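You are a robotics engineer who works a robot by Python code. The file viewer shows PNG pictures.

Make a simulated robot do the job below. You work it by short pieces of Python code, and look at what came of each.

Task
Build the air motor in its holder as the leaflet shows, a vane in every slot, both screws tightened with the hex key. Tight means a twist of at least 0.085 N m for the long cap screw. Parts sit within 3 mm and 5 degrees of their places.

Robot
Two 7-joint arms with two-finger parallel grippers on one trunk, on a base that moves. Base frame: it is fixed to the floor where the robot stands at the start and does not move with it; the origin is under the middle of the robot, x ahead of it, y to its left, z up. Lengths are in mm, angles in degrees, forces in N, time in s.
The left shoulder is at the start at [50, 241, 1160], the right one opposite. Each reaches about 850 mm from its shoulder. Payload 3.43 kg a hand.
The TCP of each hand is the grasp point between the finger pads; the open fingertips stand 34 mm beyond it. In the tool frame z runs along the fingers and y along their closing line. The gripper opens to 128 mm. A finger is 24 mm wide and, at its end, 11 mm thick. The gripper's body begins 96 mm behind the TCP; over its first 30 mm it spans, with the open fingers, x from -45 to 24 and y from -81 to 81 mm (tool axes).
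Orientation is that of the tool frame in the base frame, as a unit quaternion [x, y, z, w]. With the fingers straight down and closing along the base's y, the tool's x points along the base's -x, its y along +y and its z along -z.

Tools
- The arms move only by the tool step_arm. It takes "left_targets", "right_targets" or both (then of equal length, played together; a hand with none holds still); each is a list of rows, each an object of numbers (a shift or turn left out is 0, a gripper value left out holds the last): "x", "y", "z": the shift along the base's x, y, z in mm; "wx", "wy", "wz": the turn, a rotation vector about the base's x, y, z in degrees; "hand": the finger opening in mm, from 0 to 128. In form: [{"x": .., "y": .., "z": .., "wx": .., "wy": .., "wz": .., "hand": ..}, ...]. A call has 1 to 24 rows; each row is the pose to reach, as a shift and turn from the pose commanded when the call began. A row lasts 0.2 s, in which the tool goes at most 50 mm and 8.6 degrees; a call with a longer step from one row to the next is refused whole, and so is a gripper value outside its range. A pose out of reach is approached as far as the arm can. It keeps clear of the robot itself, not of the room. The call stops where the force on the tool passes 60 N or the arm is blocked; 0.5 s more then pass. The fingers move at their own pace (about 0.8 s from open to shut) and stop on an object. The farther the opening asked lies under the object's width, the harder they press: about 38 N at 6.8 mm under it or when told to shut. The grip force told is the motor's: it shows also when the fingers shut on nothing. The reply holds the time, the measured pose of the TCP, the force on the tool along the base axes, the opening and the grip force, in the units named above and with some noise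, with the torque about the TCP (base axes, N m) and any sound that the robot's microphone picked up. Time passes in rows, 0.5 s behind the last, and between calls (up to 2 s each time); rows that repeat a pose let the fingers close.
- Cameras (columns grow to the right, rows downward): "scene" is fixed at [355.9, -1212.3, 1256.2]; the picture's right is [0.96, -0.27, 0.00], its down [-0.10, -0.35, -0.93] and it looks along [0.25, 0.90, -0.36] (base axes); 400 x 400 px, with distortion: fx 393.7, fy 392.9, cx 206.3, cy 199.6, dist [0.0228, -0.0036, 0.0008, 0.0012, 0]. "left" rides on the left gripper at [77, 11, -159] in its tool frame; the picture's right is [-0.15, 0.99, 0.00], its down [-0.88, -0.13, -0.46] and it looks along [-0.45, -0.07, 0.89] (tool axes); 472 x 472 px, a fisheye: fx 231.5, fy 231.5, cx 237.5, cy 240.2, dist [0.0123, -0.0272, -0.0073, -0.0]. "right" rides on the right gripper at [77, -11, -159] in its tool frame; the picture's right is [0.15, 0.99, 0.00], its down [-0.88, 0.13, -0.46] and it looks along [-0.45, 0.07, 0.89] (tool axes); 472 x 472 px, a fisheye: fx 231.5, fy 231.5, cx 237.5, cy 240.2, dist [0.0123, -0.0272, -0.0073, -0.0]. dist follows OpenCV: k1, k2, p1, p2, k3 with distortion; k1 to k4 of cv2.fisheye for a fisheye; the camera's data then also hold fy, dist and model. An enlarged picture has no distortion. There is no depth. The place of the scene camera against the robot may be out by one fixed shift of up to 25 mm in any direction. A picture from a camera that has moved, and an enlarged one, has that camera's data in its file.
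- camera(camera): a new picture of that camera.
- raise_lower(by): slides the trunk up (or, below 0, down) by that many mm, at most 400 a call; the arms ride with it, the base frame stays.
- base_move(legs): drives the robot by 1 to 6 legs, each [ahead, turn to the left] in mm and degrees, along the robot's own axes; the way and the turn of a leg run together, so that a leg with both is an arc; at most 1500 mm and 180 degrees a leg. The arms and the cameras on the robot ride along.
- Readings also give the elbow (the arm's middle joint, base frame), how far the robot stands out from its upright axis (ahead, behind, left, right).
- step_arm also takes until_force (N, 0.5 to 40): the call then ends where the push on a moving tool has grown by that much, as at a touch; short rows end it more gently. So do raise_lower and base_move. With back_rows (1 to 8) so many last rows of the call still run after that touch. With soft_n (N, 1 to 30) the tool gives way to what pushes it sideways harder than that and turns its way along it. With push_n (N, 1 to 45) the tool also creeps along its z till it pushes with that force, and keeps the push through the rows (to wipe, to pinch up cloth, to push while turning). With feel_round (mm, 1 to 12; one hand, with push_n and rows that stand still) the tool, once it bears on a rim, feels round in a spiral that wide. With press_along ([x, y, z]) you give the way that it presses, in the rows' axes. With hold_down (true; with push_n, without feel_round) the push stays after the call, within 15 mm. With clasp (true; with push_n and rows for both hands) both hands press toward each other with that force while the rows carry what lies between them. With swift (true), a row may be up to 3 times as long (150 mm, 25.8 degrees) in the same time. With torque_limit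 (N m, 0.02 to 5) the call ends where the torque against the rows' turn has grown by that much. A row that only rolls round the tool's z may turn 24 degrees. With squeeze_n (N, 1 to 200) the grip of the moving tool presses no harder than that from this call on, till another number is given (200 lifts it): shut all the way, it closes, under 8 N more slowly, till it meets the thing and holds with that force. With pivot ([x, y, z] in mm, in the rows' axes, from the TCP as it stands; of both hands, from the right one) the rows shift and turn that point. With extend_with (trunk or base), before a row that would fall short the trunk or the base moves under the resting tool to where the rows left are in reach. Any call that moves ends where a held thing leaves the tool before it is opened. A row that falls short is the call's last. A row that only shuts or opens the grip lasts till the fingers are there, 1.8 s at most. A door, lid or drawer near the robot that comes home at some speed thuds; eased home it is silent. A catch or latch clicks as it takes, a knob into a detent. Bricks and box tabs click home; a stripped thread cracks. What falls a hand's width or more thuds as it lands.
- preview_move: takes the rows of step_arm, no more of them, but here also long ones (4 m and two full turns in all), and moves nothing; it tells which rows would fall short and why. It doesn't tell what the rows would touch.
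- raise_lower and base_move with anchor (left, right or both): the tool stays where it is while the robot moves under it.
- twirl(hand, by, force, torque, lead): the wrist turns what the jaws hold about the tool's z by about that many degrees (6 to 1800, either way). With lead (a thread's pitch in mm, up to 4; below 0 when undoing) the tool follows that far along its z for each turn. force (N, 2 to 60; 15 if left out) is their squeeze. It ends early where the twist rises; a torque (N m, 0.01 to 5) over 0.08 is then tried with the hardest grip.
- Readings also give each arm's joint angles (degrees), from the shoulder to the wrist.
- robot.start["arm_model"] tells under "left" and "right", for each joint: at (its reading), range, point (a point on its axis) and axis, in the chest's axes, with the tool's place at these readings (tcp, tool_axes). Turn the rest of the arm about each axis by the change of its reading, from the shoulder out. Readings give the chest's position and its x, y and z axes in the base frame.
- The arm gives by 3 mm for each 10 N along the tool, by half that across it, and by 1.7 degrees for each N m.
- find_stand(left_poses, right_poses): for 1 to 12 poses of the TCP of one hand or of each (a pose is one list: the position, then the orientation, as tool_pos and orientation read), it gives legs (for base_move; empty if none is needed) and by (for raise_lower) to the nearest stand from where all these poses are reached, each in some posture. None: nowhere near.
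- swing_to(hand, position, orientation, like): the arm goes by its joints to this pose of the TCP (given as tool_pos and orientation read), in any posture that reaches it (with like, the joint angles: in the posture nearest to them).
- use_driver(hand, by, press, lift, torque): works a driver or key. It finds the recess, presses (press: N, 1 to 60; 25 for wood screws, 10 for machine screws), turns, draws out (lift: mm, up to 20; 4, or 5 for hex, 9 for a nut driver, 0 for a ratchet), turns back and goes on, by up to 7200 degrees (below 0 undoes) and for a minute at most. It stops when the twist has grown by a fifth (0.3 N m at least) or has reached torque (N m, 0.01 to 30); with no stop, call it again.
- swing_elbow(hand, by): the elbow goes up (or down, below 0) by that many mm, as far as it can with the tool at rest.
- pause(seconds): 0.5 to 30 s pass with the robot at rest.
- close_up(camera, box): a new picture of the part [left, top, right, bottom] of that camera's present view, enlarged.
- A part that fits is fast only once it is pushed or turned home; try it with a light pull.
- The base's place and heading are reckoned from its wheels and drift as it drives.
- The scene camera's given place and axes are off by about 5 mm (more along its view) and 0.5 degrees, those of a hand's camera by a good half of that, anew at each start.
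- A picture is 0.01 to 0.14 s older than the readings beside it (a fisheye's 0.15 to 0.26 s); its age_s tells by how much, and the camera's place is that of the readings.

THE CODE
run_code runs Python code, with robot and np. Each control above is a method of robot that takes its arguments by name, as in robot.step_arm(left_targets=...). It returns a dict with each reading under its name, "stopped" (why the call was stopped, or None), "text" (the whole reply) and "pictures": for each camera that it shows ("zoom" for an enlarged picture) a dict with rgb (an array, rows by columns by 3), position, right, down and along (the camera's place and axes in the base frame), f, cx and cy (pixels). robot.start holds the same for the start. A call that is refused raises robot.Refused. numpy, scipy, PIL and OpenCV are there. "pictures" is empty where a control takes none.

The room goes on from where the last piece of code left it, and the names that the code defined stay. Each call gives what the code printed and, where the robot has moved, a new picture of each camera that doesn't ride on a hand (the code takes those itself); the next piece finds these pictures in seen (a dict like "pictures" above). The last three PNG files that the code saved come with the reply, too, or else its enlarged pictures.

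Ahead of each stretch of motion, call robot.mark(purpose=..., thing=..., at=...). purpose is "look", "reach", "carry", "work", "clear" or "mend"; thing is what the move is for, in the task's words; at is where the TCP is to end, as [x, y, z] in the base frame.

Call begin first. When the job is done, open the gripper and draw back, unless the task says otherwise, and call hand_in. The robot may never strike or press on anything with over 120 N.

Request:
begin()

```text
The code runs in /workdir/runs/start0.
time_s: 0.0
left_tool_pos: [304.3, -36.8, 1159.2]
left_orientation: [-0.001, 1.0, 0.0, 0.001]
left_ft_force: [0.9, 0.0, -0.3]
left_ft_torque: [0.01, 0.0, -0.04]
left_grip_width: 127.7
left_grasp_force: 0.1
left_joint angles: [123.7, 6.8, -80.1, 94.6, -55.0, 99.3, -86.1]
left_elbow: [308.0, 257.9, 1337.7]
right_tool_pos: [361.0, -359.2, 1087.1]
right_orientation: [0.001, 1.0, 0.001, 0.0]
right_ft_force: [0.0, -0.4, 0.0]
right_ft_torque: [-0.04, 0.0, 0.0]
right_grip_width: 127.8
right_grasp_force: 0.2
right_joint angles: [-12.4, 118.6, 27.8, 113.1, -59.2, 90.5, -146.5]
right_elbow: [99.1, -508.5, 1308.8]
trunk travel left (down, up): [-332.0, 69.0]
robot x, y, heading: [-0.8, 0.5, 0.1]
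stands out: [408.0, 280.0, 311.0, 582.0]
chest position: [-0.3, 0.1, 1160.6]
chest axes: [[1.0, 0.0, 0.0], [0.0, 1.0, 0.0], [0.0, 0.0, 1.0]]
at 0 s; pictures: scene
```

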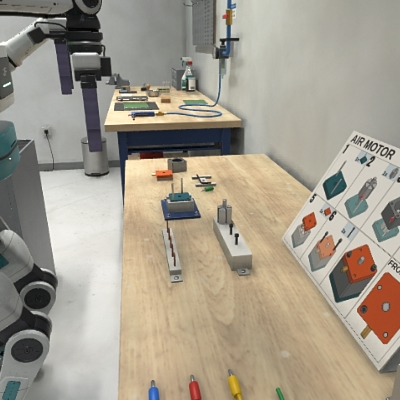

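```python
from PIL import Image
import cv2
print(robot.start.keys())
print(robot.start["arm_model"])
def save(p,name): Image.fromarray(np.asarray(p['rgb']).astype(np.uint8)).save(name)
def cu(cam,box,name):
    r=robot.close_up(camera=cam,box=box); p=r['pictures']['zoom']; save(p,name); return p
a=cu('scene',[270,120,400,250],'a.png')
print({k:(v if k!='rgb' else np.shape(v)) for k,v in a.items()})
b=cu('scene',[270,220,400,380],'b.png')
c=cu('scene',[135,150,275,290],'c.png')
```

```text
dict_keys(['stopped', 'text', 'time_s', 'left_tool_pos', 'left_orientation', 'left_ft_force', 'left_ft_torque', 'left_grip_width', 'left_grasp_force', 'left_joint angles', 'left_elbow', 'right_tool_pos', 'right_orientation', 'right_ft_force', 'right_ft_torque', 'right_grip_width', 'right_grasp_force', 'right_joint angles', 'right_elbow', 'trunk travel left (down, up)', 'robot x, y, heading', 'stands out', 'chest position', 'chest axes', 'pictures', 'arm_model'])
{'left': {'at': [123.73, 6.85, -80.06, 94.63, -54.99, 99.34, -86.13], 'range': [[-66.0, 170.0], [-23.0, 147.0], [-147.0, 147.0], [2.0, 144.0], [-164.0, 164.0], [-115.0, 115.0], [-172.0, 172.0]], 'point': [[50.0, 176.8, 0.0], [50.0, 241.2, 0.0], [126.8, 252.2, 51.3], [306.0, 258.6, 175.1], [316.3, 164.9, 202.1], [303.0, -36.0, 235.5], [303.1, -36.0, 180.5]], 'axis': [[0.0, -1.0, 0.0], [-0.5553, 0.0, 0.8317], [-0.8257, -0.1193, -0.5513], [0.5641, -0.1714, -0.8077], [0.0648, 0.9844, -0.1637], [0.9978, -0.0656, 0.0005], [-0.0004, 0.0015, 1.0]], 'slides': [False, False, False, False, False, False, False], 'tcp': [303.1, -36.3, -0.5], 'tool_axes': [[-1.0, -0.0018, -0.0004], [-0.0018, 1.0, -0.0015], [0.0004, -0.0015, -1.0]]}, 'right': {'at': [-12.38, 118.64, 27.79, 113.12, -59.16, 90.51, -146.55], 'range': [[-66.0, 170.0], [-23.0, 147.0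], [-147.0, 147.0], [2.0, 144.0], [-164.0, 164.0], [-115.0, 115.0], [-172.0, 172.0]], 'point': [[50.0, -176.7, 0.0], [50.0, -241.1, 0.0], [59.6, -322.8, 43.5], [100.9, -508.7, 149.3], [190.4, -470.3, 160.5], [360.8, -358.1, 162.4], [360.8, -358.1, 107.4]], 'axis': [[0.0, -1.0, 0.0], [-0.9768, 0.0, 0.2144], [0.1027, -0.8776, 0.4682], [-0.2889, 0.4241, 0.8583], [0.835, 0.5502, 0.0093], [-0.5502, 0.835, -0.0004], [0.0005, -0.0002, -1.0]], 'slides': [False, False, False, False, False, False, False], 'tcp': [360.9, -358.1, -73.6], 'tool_axes': [[-1.0, 0.0012, -0.0005], [0.0012, 1.0, -0.0002], [0.0005, -0.0002, -1.0]]}}
{'position': array([  355.9, -1212.3,  1256.2]), 'right': array([ 0.9623, -0.2718,  0.    ]), 'down': array([-0.098 , -0.3469, -0.9328]), 'along': array([ 0.2536,  0.8977, -0.3604]), 'f': 1210.8, 'cx': -193.7, 'cy': 244.8, 'age_s': 0.108, 'rgb': (400, 400, 3)}
at 0 s; pictures: a.png, b.png, c.png
```

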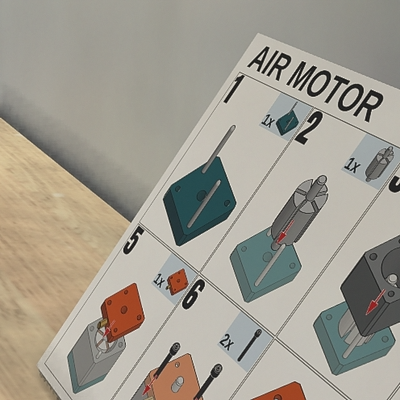

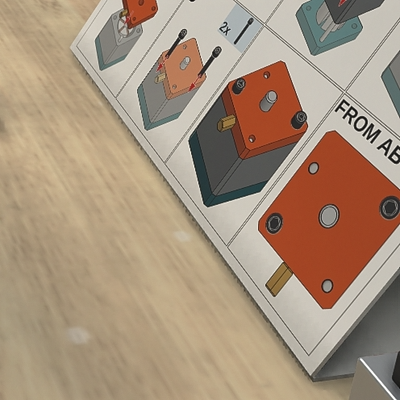

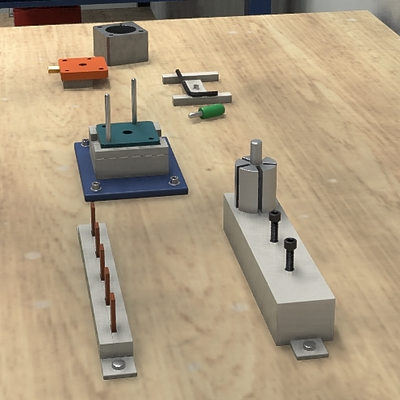

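```python
def cam(c,name=None):
    r=robot.camera(camera=c); p=r['pictures'][c]
    if name: save(p,name)
    return p
L0=cam('left','a.png'); R0=cam('right','b.png')
print({k:(v if k!='rgb' else np.shape(v)) for k,v in L0.items()})
print({k:(v if k!='rgb' else np.shape(v)) for k,v in R0.items()})
```

```text
{'position': array([ 226.4,  -25.2, 1319.4]), 'right': array([ 0.1457,  0.9893, -0.0018]), 'down': array([ 0.8806, -0.1289,  0.456 ]), 'along': array([ 0.4509, -0.068 , -0.89  ]), 'f': 231.5, 'cx': 237.5, 'cy': 240.2, 'fy': 231.5, 'dist': array([ 0.0123, -0.0272, -0.0073, -0.    ]), 'model': 'fisheye', 'age_s': 0.177, 'rgb': (472, 472, 3)}
{'position': array([ 283.7, -369. , 1246.7]), 'right': array([-1.457e-01,  9.893e-01, -3.000e-04]), 'down': array([0.8807, 0.1298, 0.4556]), 'along': array([ 0.4507,  0.066 , -0.8902]), 'f': 231.5, 'cx': 237.5, 'cy': 240.2, 'fy': 231.5, 'dist': array([ 0.0123, -0.0272, -0.0073, -0.    ]), 'model': 'fisheye', 'age_s': 0.235, 'rgb': (472, 472, 3)}
at 0 s; pictures: a.png, b.png
```

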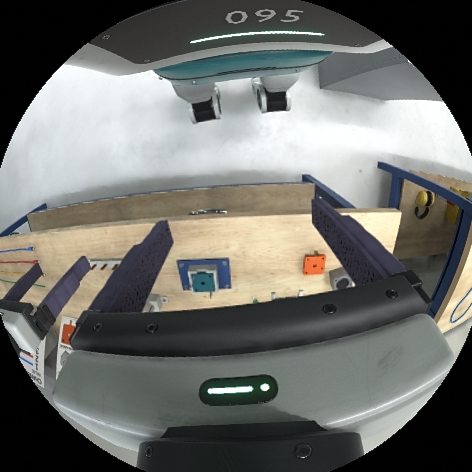

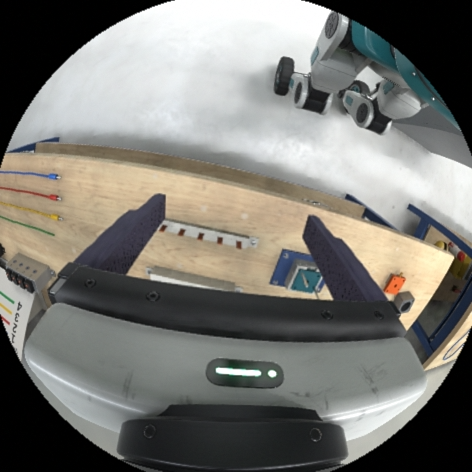

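```python
def big(p,name,s=2):
    im=Image.fromarray(np.asarray(p['rgb']).astype(np.uint8)); im=im.resize((im.width*s,im.height*s),Image.LANCZOS); im.save(name)
def cu(cam,box,name=None,s=2):
    r=robot.close_up(camera=cam,box=box); p=r['pictures']['zoom']
    if name: big(p,name,s)
    return p
a=cu('scene',[333,150,400,217],'a.png')
b=cu('scene',[333,200,400,267],'b.png')
c=cu('scene',[283,190,350,257],'c.png')
```

```text
at 0 s; pictures: a.png, b.png, c.png
```

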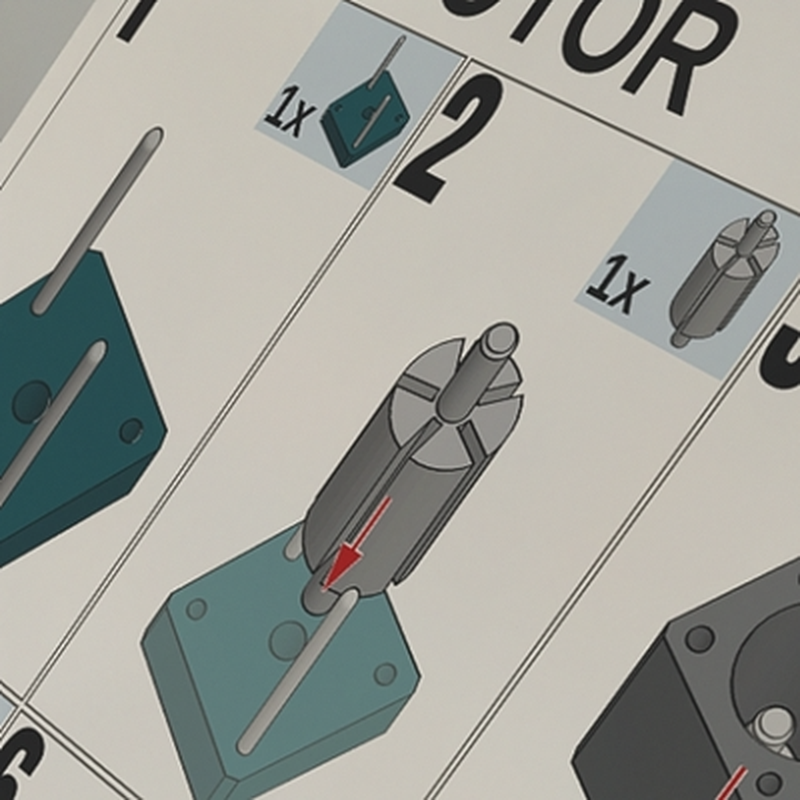

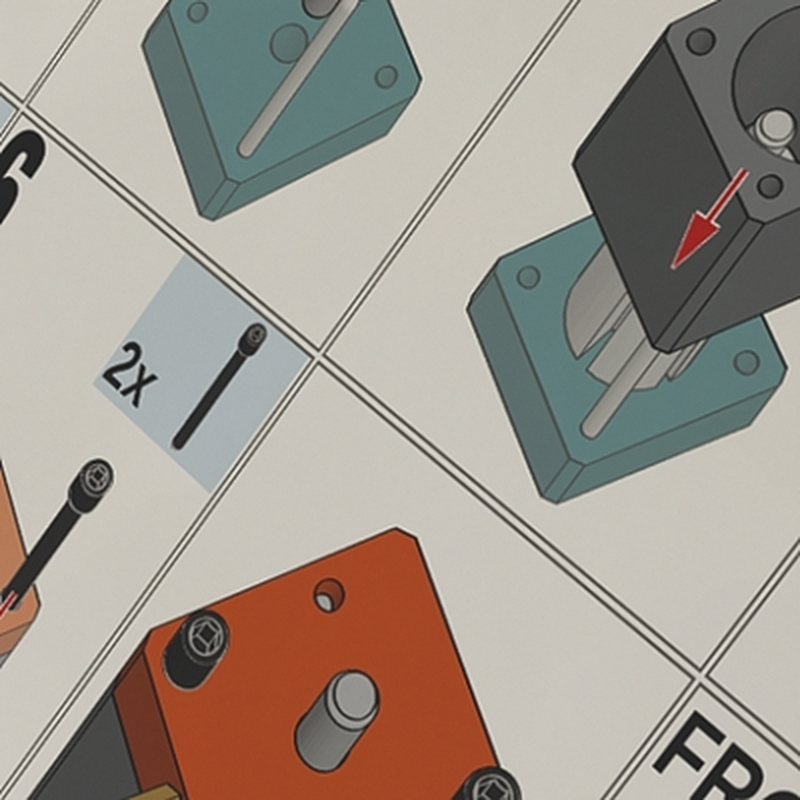

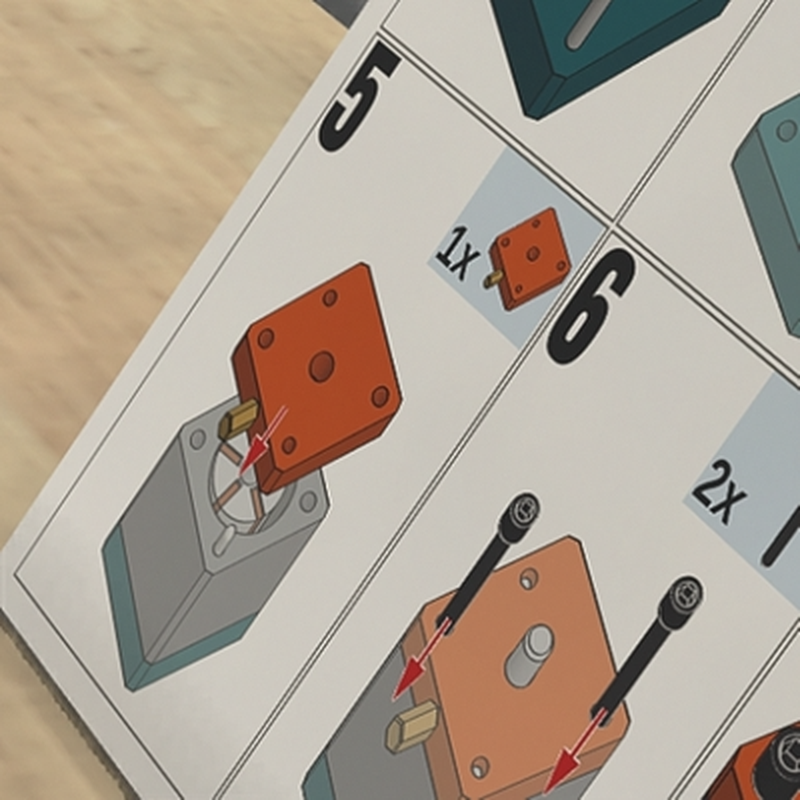

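```python
a=cu('scene',[300,215,367,282],'a.png')
b=cu('scene',[320,240,387,307],'b.png')
c=cu('scene',[320,265,400,345],'c.png')
```

```text
at 0 s; pictures: a.png, b.png, c.png
```

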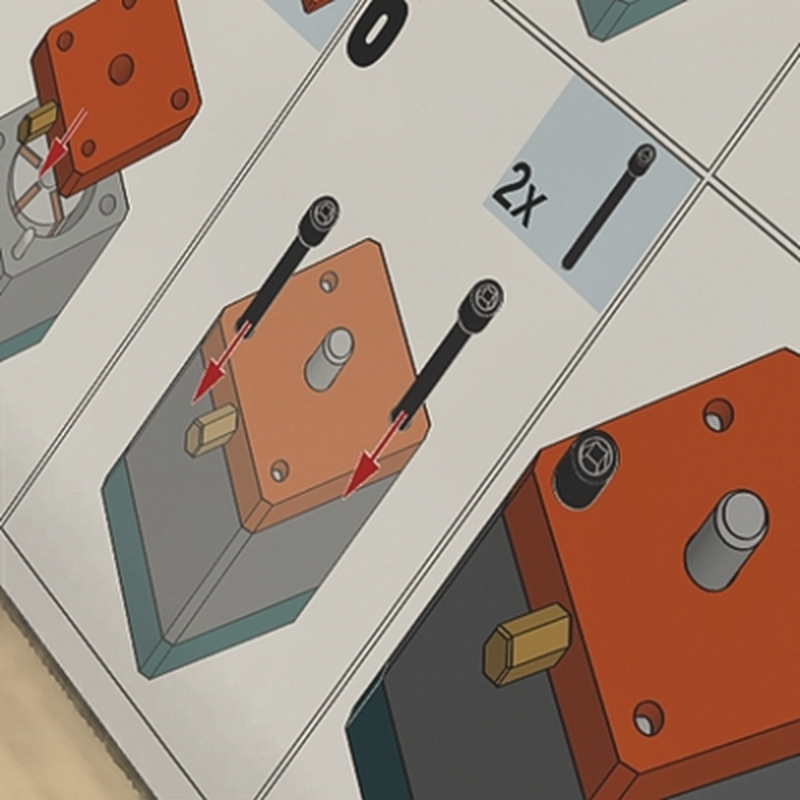

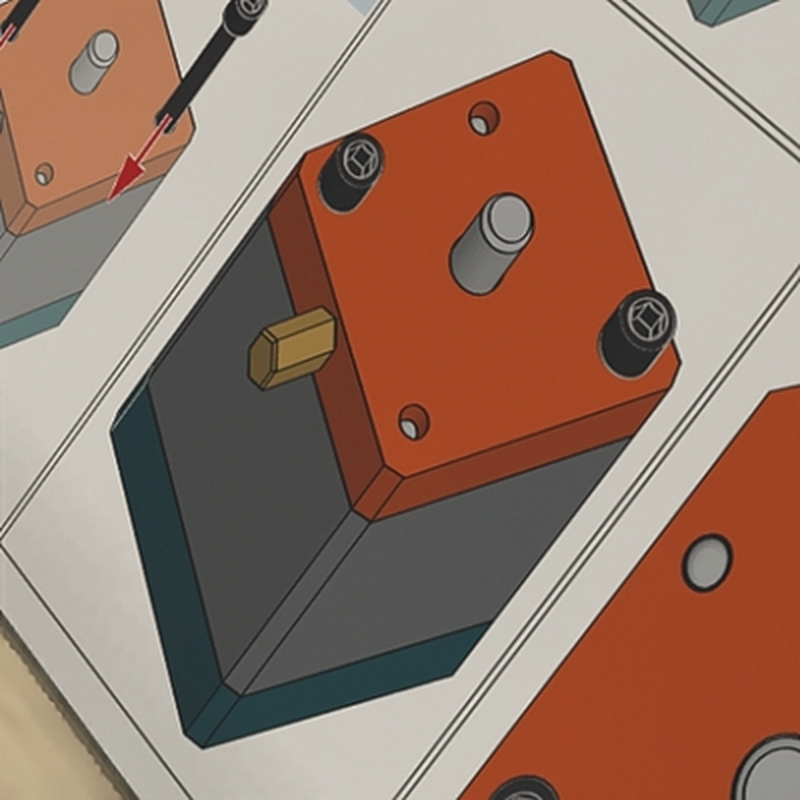

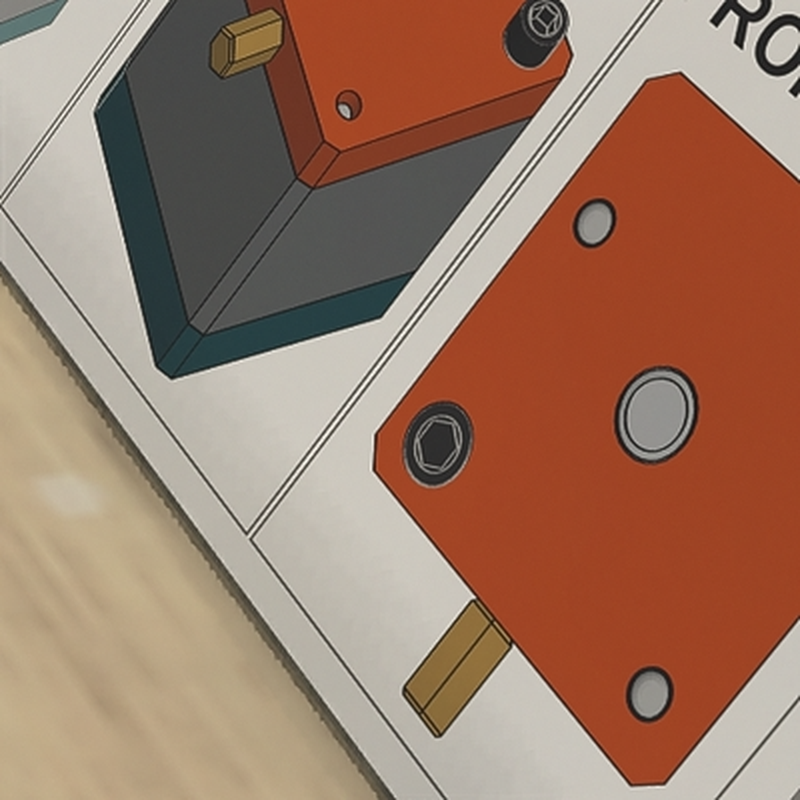

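```python
Sa=cu('scene',[148,165,215,232],'a.png')
Sb=cu('scene',[150,145,217,212],'b.png')
Sc=cu('scene',[195,190,262,257],'c.png')
```

```text
at 0 s; pictures: a.png, b.png, c.png
```

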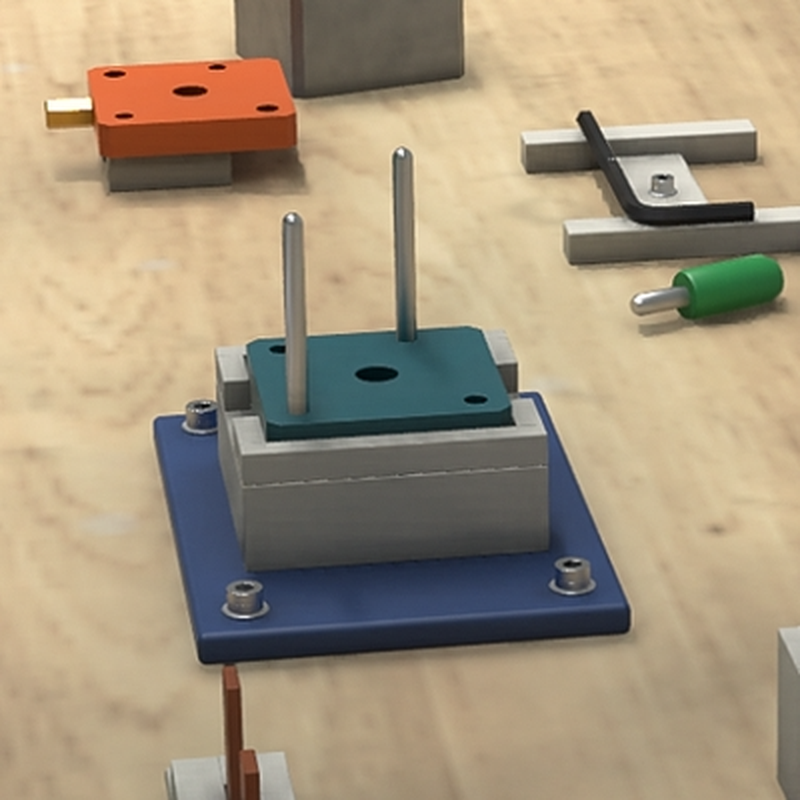

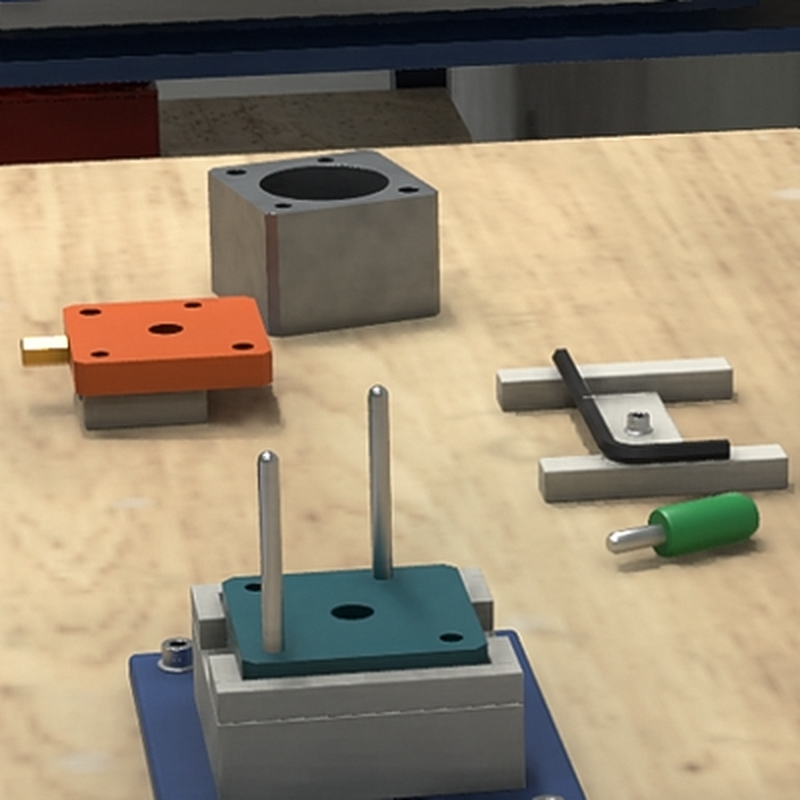

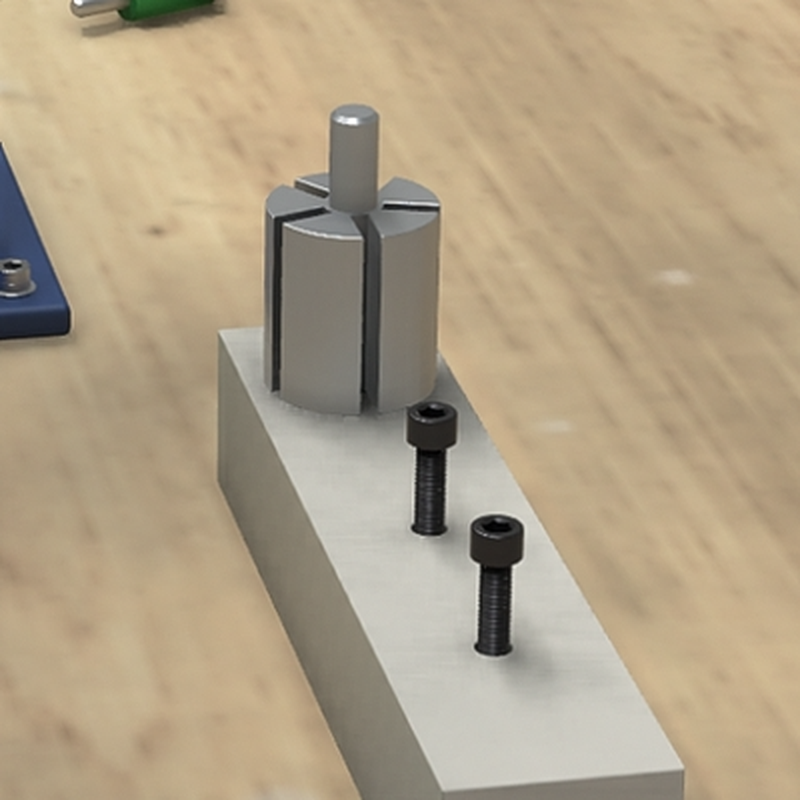

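```python
Sd=cu('scene',[140,217,207,284],'a.png')
La=cu('left',[165,235,245,315],'b.png')
Lb=cu('left',[285,235,365,315],'c.png')
print({k:(v if k!='rgb' else np.shape(v)) for k,v in La.items()})
```

```text
{'position': array([ 226.4,  -25.2, 1319.4]), 'right': array([ 0.1457,  0.9893, -0.0018]), 'down': array([ 0.8806, -0.1289,  0.456 ]), 'along': array([ 0.4509, -0.068 , -0.89  ]), 'f': 1277.3, 'cx': 428.7, 'cy': 29.3, 'age_s': 0.177, 'rgb': (472, 472, 3)}
at 0 s; pictures: a.png, b.png, c.png
```

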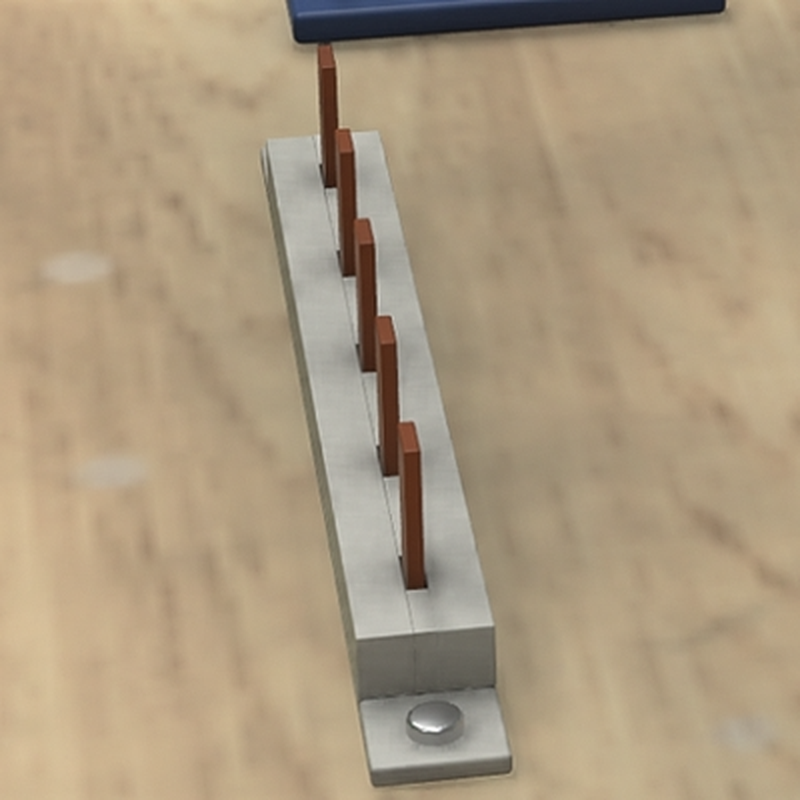

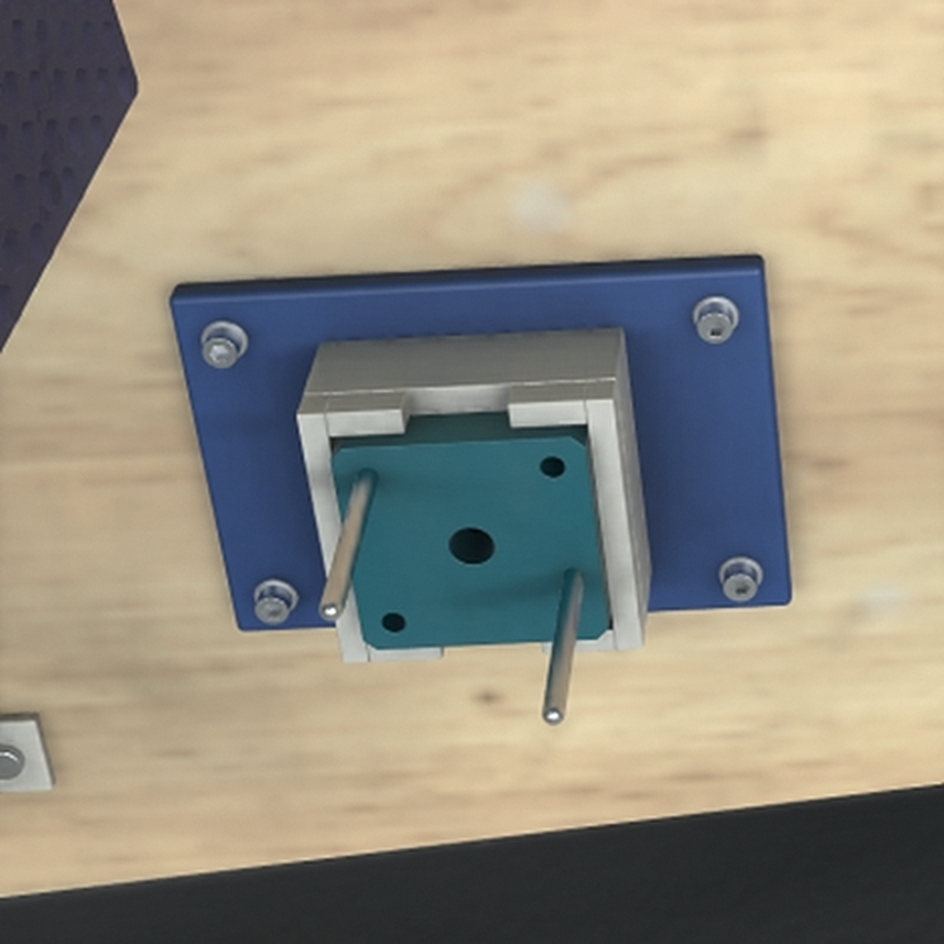

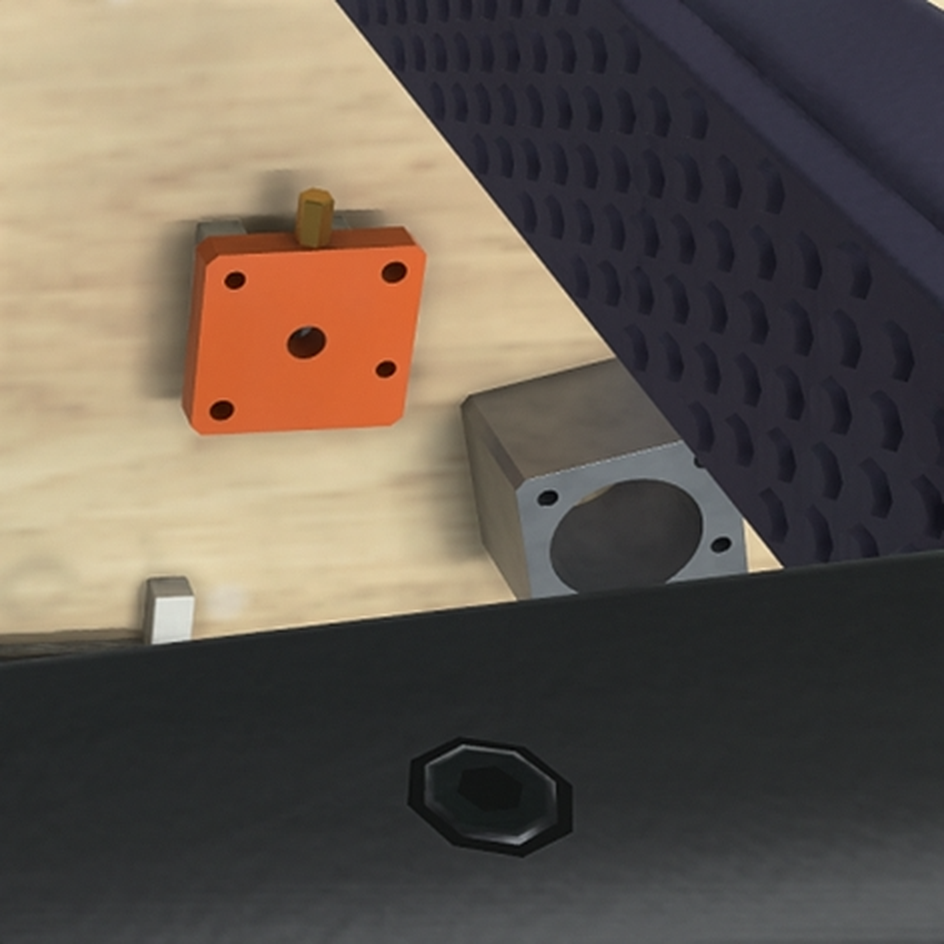

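```python
Ra=cu('right',[260,230,340,310],'a.png')
Rb=cu('right',[155,185,265,295],'b.png')
Rc=cu('right',[360,255,430,325],'c.png')
def ray(p,u,v,s=2):
    u=(u+0.5)/s-0.5; v=(v+0.5)/s-0.5
    if p.get('model')=='fisheye':
        K=np.array([[p['f'],0,p['cx']],[0,p['fy'],p['cy']],[0,0,1.]])
        x,y=cv2.fisheye.undistortPoints(np.array([[[u,v]]],float),K,np.array(p['dist'],float))[0,0]
    else:
        x=(u-p['cx'])/p['f']; y=(v-p['cy'])/p.get('fy',p['f'])
    d=np.array(p['along'])+x*np.array(p['right'])+y*np.array(p['down'])
    return np.array(p['position'],float), d/np.linalg.norm(d)
def tri(*rays):
    A=np.zeros((3,3)); b=np.zeros(3)
    for o,d in rays:
        M=np.eye(3)-np.outer(d,d); A+=M; b+=M@o
    X=np.linalg.solve(A,b)
    res=[np.linalg.norm((np.eye(3)-np.outer(d,d))@(X-o)) for o,d in rays]
    return X.round(1),np.round(res,2)
def onz(p,u,v,z,s=2):
    o,d=ray(p,u,v,s); return (o+d*(z-o[2])/d[2]).round(2)
def proj(p,X,s=2):
    d=np.array(X,float)-p['position']; x=d@p['right']; y=d@p['down']; z=d@p['along']
    if p.get('model')=='fisheye':
        r=np.hypot(x,y); th=np.arctan2(r,z); k=p['dist']; td=th*(1+k[0]*th**2+k[1]*th**4+k[2]*th**6+k[3]*th**8)
        u=p['cx']+p['f']*td*x/max(r,1e-9); v=p['cy']+p['fy']*td*y/max(r,1e-9)
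    else:
        u=p['cx']+p['f']*x/z; v=p['cy']+p.get('fy',p['f'])*y/z
    return np.array([(u+0.5)*s-0.5,(v+0.5)*s-0.5])
np.set_printoptions(suppress=True,precision=2)
for n,l,s_ in [('centre',(471,546),(376,374)),('scr+y',(552,466),(279,349)),('scr-y',(393,622),(475,399)),('pinA top',(331,609),(292,215)),('pinB top',(553,715),(402,150))]:
    print(n,tri(ray(La,*l),ray(Sa,*s_)))
print('cover',tri(ray(Lb,306,342),ray(Sa,190,91)))
```

```text
centre (array([ 571.2, -165.4,  854.9]), array([0.32, 0.32]))
scr+y (array([ 551.8, -142.7,  855.3]), array([0.37, 0.37]))
scr-y (array([ 590.4, -188. ,  854.6]), array([0.14, 0.14]))
pinA top (array([ 548., -183.,  903.]), array([0.38, 0.38]))
pinB top (array([ 582.8, -143.3,  903.3]), array([0.87, 0.87]))
cover (array([574.9, 125.3, 838.5]), array([1.6, 1.6]))
at 0 s; pictures: a.png, b.png, c.png
```

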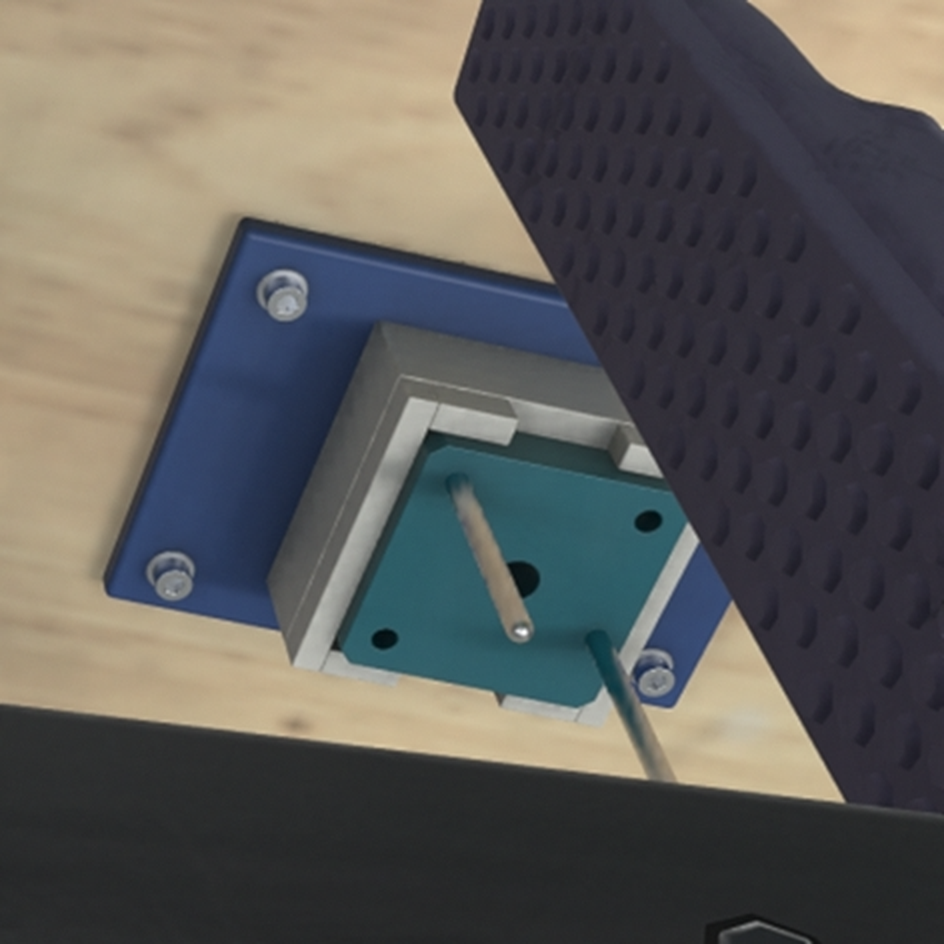

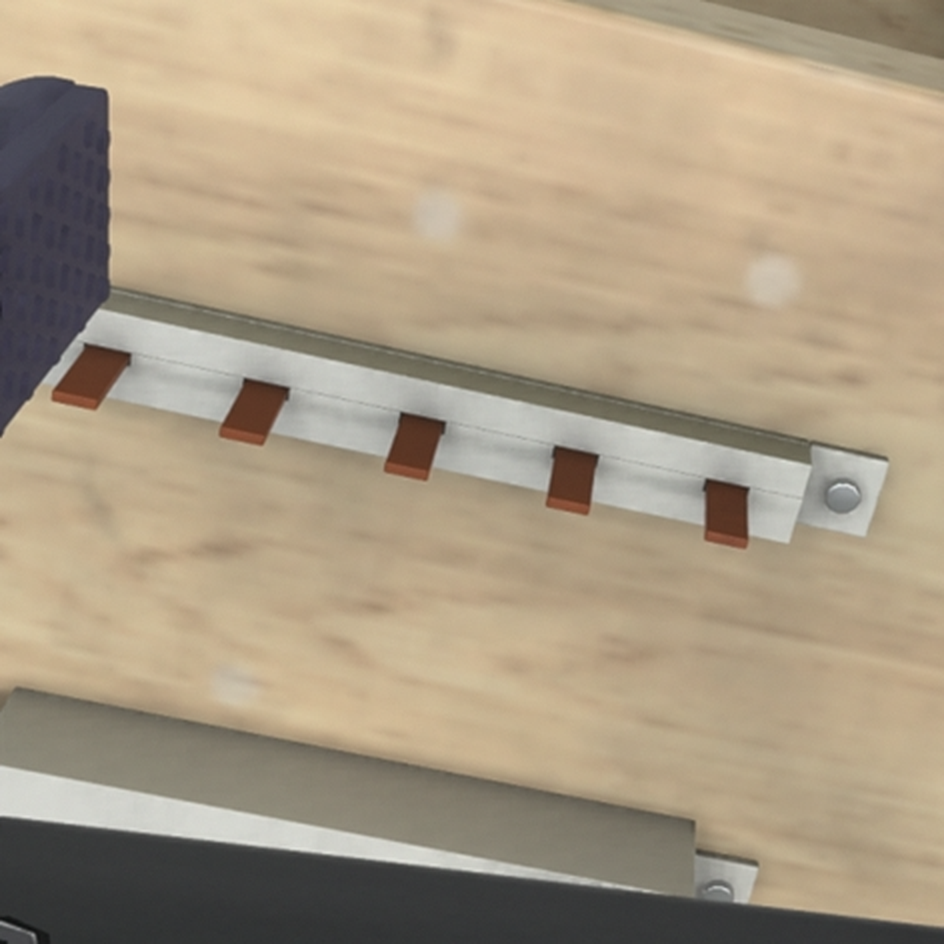

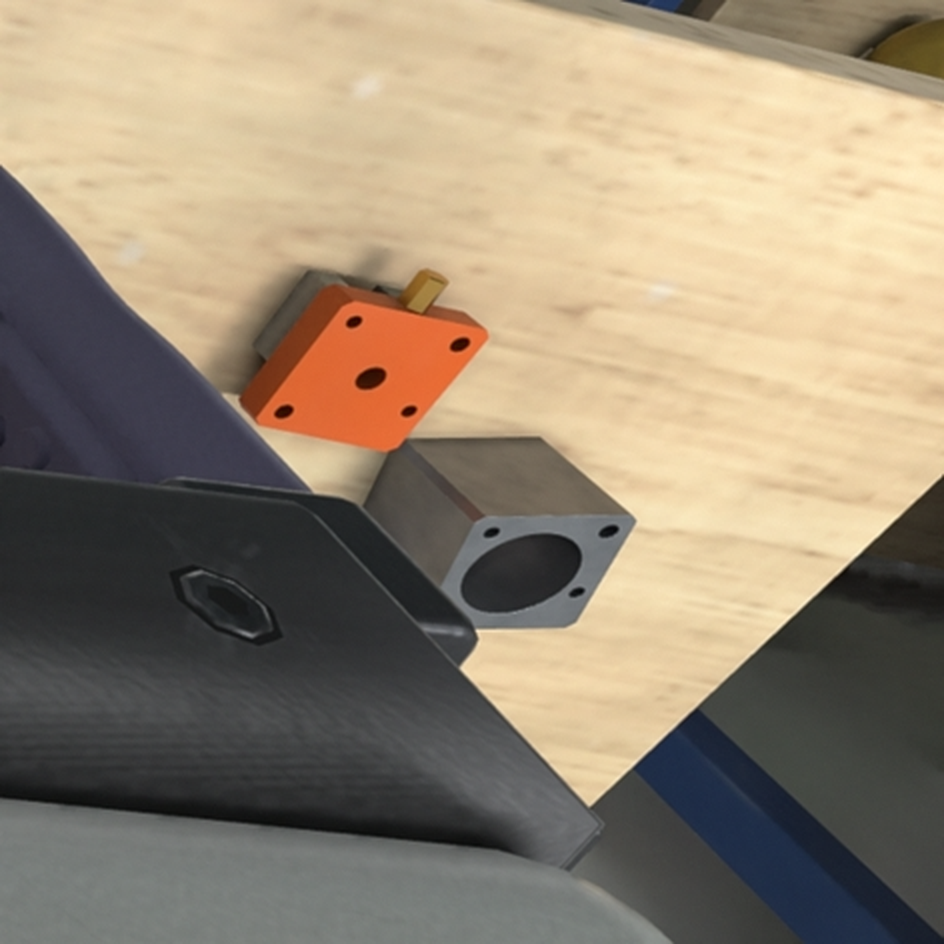

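```python
for n,l,s_,r in [('scr+y',(552,466),(279,349),(648,521)),('scr-y',(393,622),(475,399),(384,638)),('pinA top',(331,609),(292,217),(520,630)),('pinA foot',(366,477),(297,411),(457,483)),('pinB foot',(574,577),(406,338),(597,637)),('bolt',(220,352),(245,588),(287,303)),('bolt2',(272,607),(572,565),(174,584))]:
    print(n,'LR',tri(ray(La,*l),ray(Ra,*r)),'all',tri(ray(La,*l),ray(Sa,*s_),ray(Ra,*r)))
print('cover')
for l,s_,r in [((306,342),(190,91),(371,378)),((234,280),(123,116),(354,322)),((394,271),(114,73),(459,344)),((386,369),(217,67),(409,411)),((222,410),(267,108),(284,411))]:
    print('LR',tri(ray(Lb,*l),ray(Rc,*r)),'all',tri(ray(Lb,*l),ray(Sa,*s_),ray(Rc,*r)))
print('housing')
for l,s_,r in [((547,497),(283,205),(491,532)),((721,544),(325,160),(577,592)),((627,537),(324,183),(521,573))]:
    print('LR',tri(ray(Lb,*l),ray(Rc,*r)),'all',tri(ray(Lb,*l),ray(Sb,*s_),ray(Rc,*r)))
print('vanes')
for r,s_ in [((76,398),(409,437)),((242,435),(387,330)),((407,470),(364,232)),((568,506),(345,141)),((726,540),(326,56))]:
    print(tri(ray(Rb,*r),ray(Sd,*s_)))
print('table spots', tri(ray(Rb,773,280),ray(Sd,75,267)), tri(ray(Rb,437,215),ray(Sd,110,471)), tri(ray(La,487,697),ray(Ra,295,722),ray(Sa,717,528)))
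```

```text
scr+y LR (array([ 555.7, -145.3,  843.7]), array([3.84, 3.84])) all (array([ 550.7, -145.8,  852.9]), array([3.84, 3.14, 6.22]))
scr-y LR (array([ 593.8, -191.1,  843.6]), array([4.24, 4.24])) all (array([ 588.9, -190.8,  852.2]), array([3.79, 3.33, 6.55]))
pinA top LR (array([ 552.4, -186.9,  890.4]), array([3.84, 3.84])) all (array([ 547. , -186.8,  900. ]), array([3.85, 3.97, 6.8 ]))
pinA foot LR (array([ 551.6, -187.4,  844.8]), array([3.98, 3.98])) all (array([ 547.1, -187.3,  852.9]), array([4.  , 2.56, 5.84]))
pinB foot LR (array([ 586.9, -146.4,  843.7]), array([4.24, 4.24])) all (array([ 581.8, -146.9,  852.7]), array([3.8 , 3.51, 6.72]))
bolt LR (array([ 531. , -222.6,  816.8]), array([4.19, 4.19])) all (array([ 527.1, -222. ,  824.5]), array([4.24, 2.07, 5.62]))
bolt2 LR (array([ 606.8, -229.5,  815.8]), array([4.16, 4.16])) all (array([ 602.6, -228.8,  823.5]), array([3.56, 2.96, 6.12]))
cover
LR (array([579.5, 128.7, 824.3]), array([2.98, 2.98])) all (array([574.2, 123.4, 835.3]), array([2.47, 4.94, 6.73]))
LR (array([556.8, 109.6, 824.5]), array([2.9, 2.9])) all (array([551.5, 104.4, 835.6]), array([2.7 , 4.41, 6.51]))
LR (array([560.7, 151.8, 823.8]), array([2.75, 2.75])) all (array([555. , 145.3, 835.9]), array([2.61, 5.04, 6.86]))
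LR (array([591.8, 150.4, 824.1]), array([2.88, 2.88])) all (array([586.2, 144.5, 835.4]), array([2.4 , 5.18, 6.81]))
LR (array([598.9, 106.3, 823.8]), array([3.15, 3.15])) all (array([593.3, 101.4, 834.8]), array([2.53, 5.09, 6.92]))
housing
LR (array([627.6, 188.5, 841.7]), array([2.63, 2.63])) all (array([621.4, 181.7, 853.3]), array([2.23, 6.24, 7.11]))
LR (array([650.7, 236.4, 842. ]), array([2.5, 2.5])) all (array([644.4, 229. , 853.4]), array([2.13, 6.58, 7.07]))
LR (array([645.1, 211.1, 841.4]), array([2.44, 2.44])) all (array([638.9, 204.1, 852.8]), array([2.19, 6.52, 7.02]))
vanes
(array([ 488.2, -489.6,  850.8]), array([1.83, 1.83]))
(array([ 491.9, -450.7,  851.7]), array([1.96, 1.96]))
(array([ 495.2, -411.5,  852.5]), array([2.02, 2.02]))
(array([ 498.8, -372.6,  853.4]), array([2.1, 2.1]))
(array([ 502.1, -333.9,  854.6]), array([2.28, 2.28]))
table spots (array([ 449.3, -329.7,  812. ]), array([1.14, 1.14])) (array([ 444.9, -413.9,  810.3]), array([0.82, 0.82])) (array([ 649.3, -186.8,  810. ]), array([3.44, 7.11, 4.01]))
at 0 s; pictures: none, as the robot has not moved
```

```python
S0=robot.start['pictures']['scene']
print({k:(v if k!='rgb' else np.shape(v)) for k,v in S0.items()})
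for uv in [(125,161),(121,280),(118,398),(265,154)]: print('edge',onz(S0,*uv,809,1))
for uv in [(200,219),(300,211),(400,209)]: print('edgeL',onz(L0,*uv,809,1))
print('wheels',onz(L0,205,122,60,1),onz(L0,275,111,60,1))
print('rotor top',onz(Sc,354,115,905),onz(Sc,354,115,915))
print('block corner',tri(ray(Rb,694,821),ray(Sc,218,480)))
print('key',[onz(Sb,*uv,822) for uv in [(560,353),(617,452),(729,448)]])
print('plug',onz(Sb,700,522,815))
q=[0,1,0,0]
print(robot.find_stand(left_poses=[[640,205,860]+q,[575,125,850]+q,[690,50,840]+q,[571,-165,880]+q,[571,-165,990]+q],right_poses=[[650,-360,900]+q,[650,-490,900]+q,[571,-165,900]+q,[490,-490,860]+q]))
a=cu('scene',[0,100,200,400],'a.png')
a=cu('left',[120,40,360,280],'b.png')
a=cu('right',[0,210,80,360],'c.png')
```

```text
{'position': array([  355.9, -1212.3,  1256.2]), 'right': array([ 0.96, -0.27,  0.  ]), 'down': array([-0.1 , -0.35, -0.93]), 'along': array([ 0.25,  0.9 , -0.36]), 'f': 393.7, 'cx': 206.3, 'cy': 199.6, 'fy': 392.9, 'dist': array([ 0.02, -0.  ,  0.  ,  0.  ,  0.  ]), 'model': 'radial', 'age_s': 0.108, 'rgb': (400, 400, 3)}
edge [463.24 431.53 809.  ]
edge [ 376.22 -493.9   809.  ]
edge [ 349.6  -790.89  809.  ]
edge [1080.34  379.41  809.  ]
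edgeL [ 415.61 -144.66  809.  ]
edgeL [429.02  95.06 809.  ]
edgeL [454.   396.57 809.  ]
wheels [ 151.78 -188.46   60.  ] [143.68 182.44  60.  ]
rotor top [ 646.65 -349.66  905.  ] [ 638.37 -374.22  915.  ]
block corner (array([ 622.2, -325. ,  810.2]), array([3.77, 3.77]))
key [array([697.65, 124.35, 822.  ]), array([689.71,  27.98, 822.  ]), array([721.81,  22.67, 822.  ])]
plug [701.5  -17.57 815.  ]
{'stopped': None, 'text': 'legs: [[0.0, -45.0], [212.1, 0.0], [0.0, 45.0]]\nby: 0.0', 'legs': [[0.0, -45.0], [212.1, 0.0], [0.0, 45.0]], 'by': 0.0, 'pictures': {}}
at 0 s; pictures: scene, a.png, b.png, c.png
```

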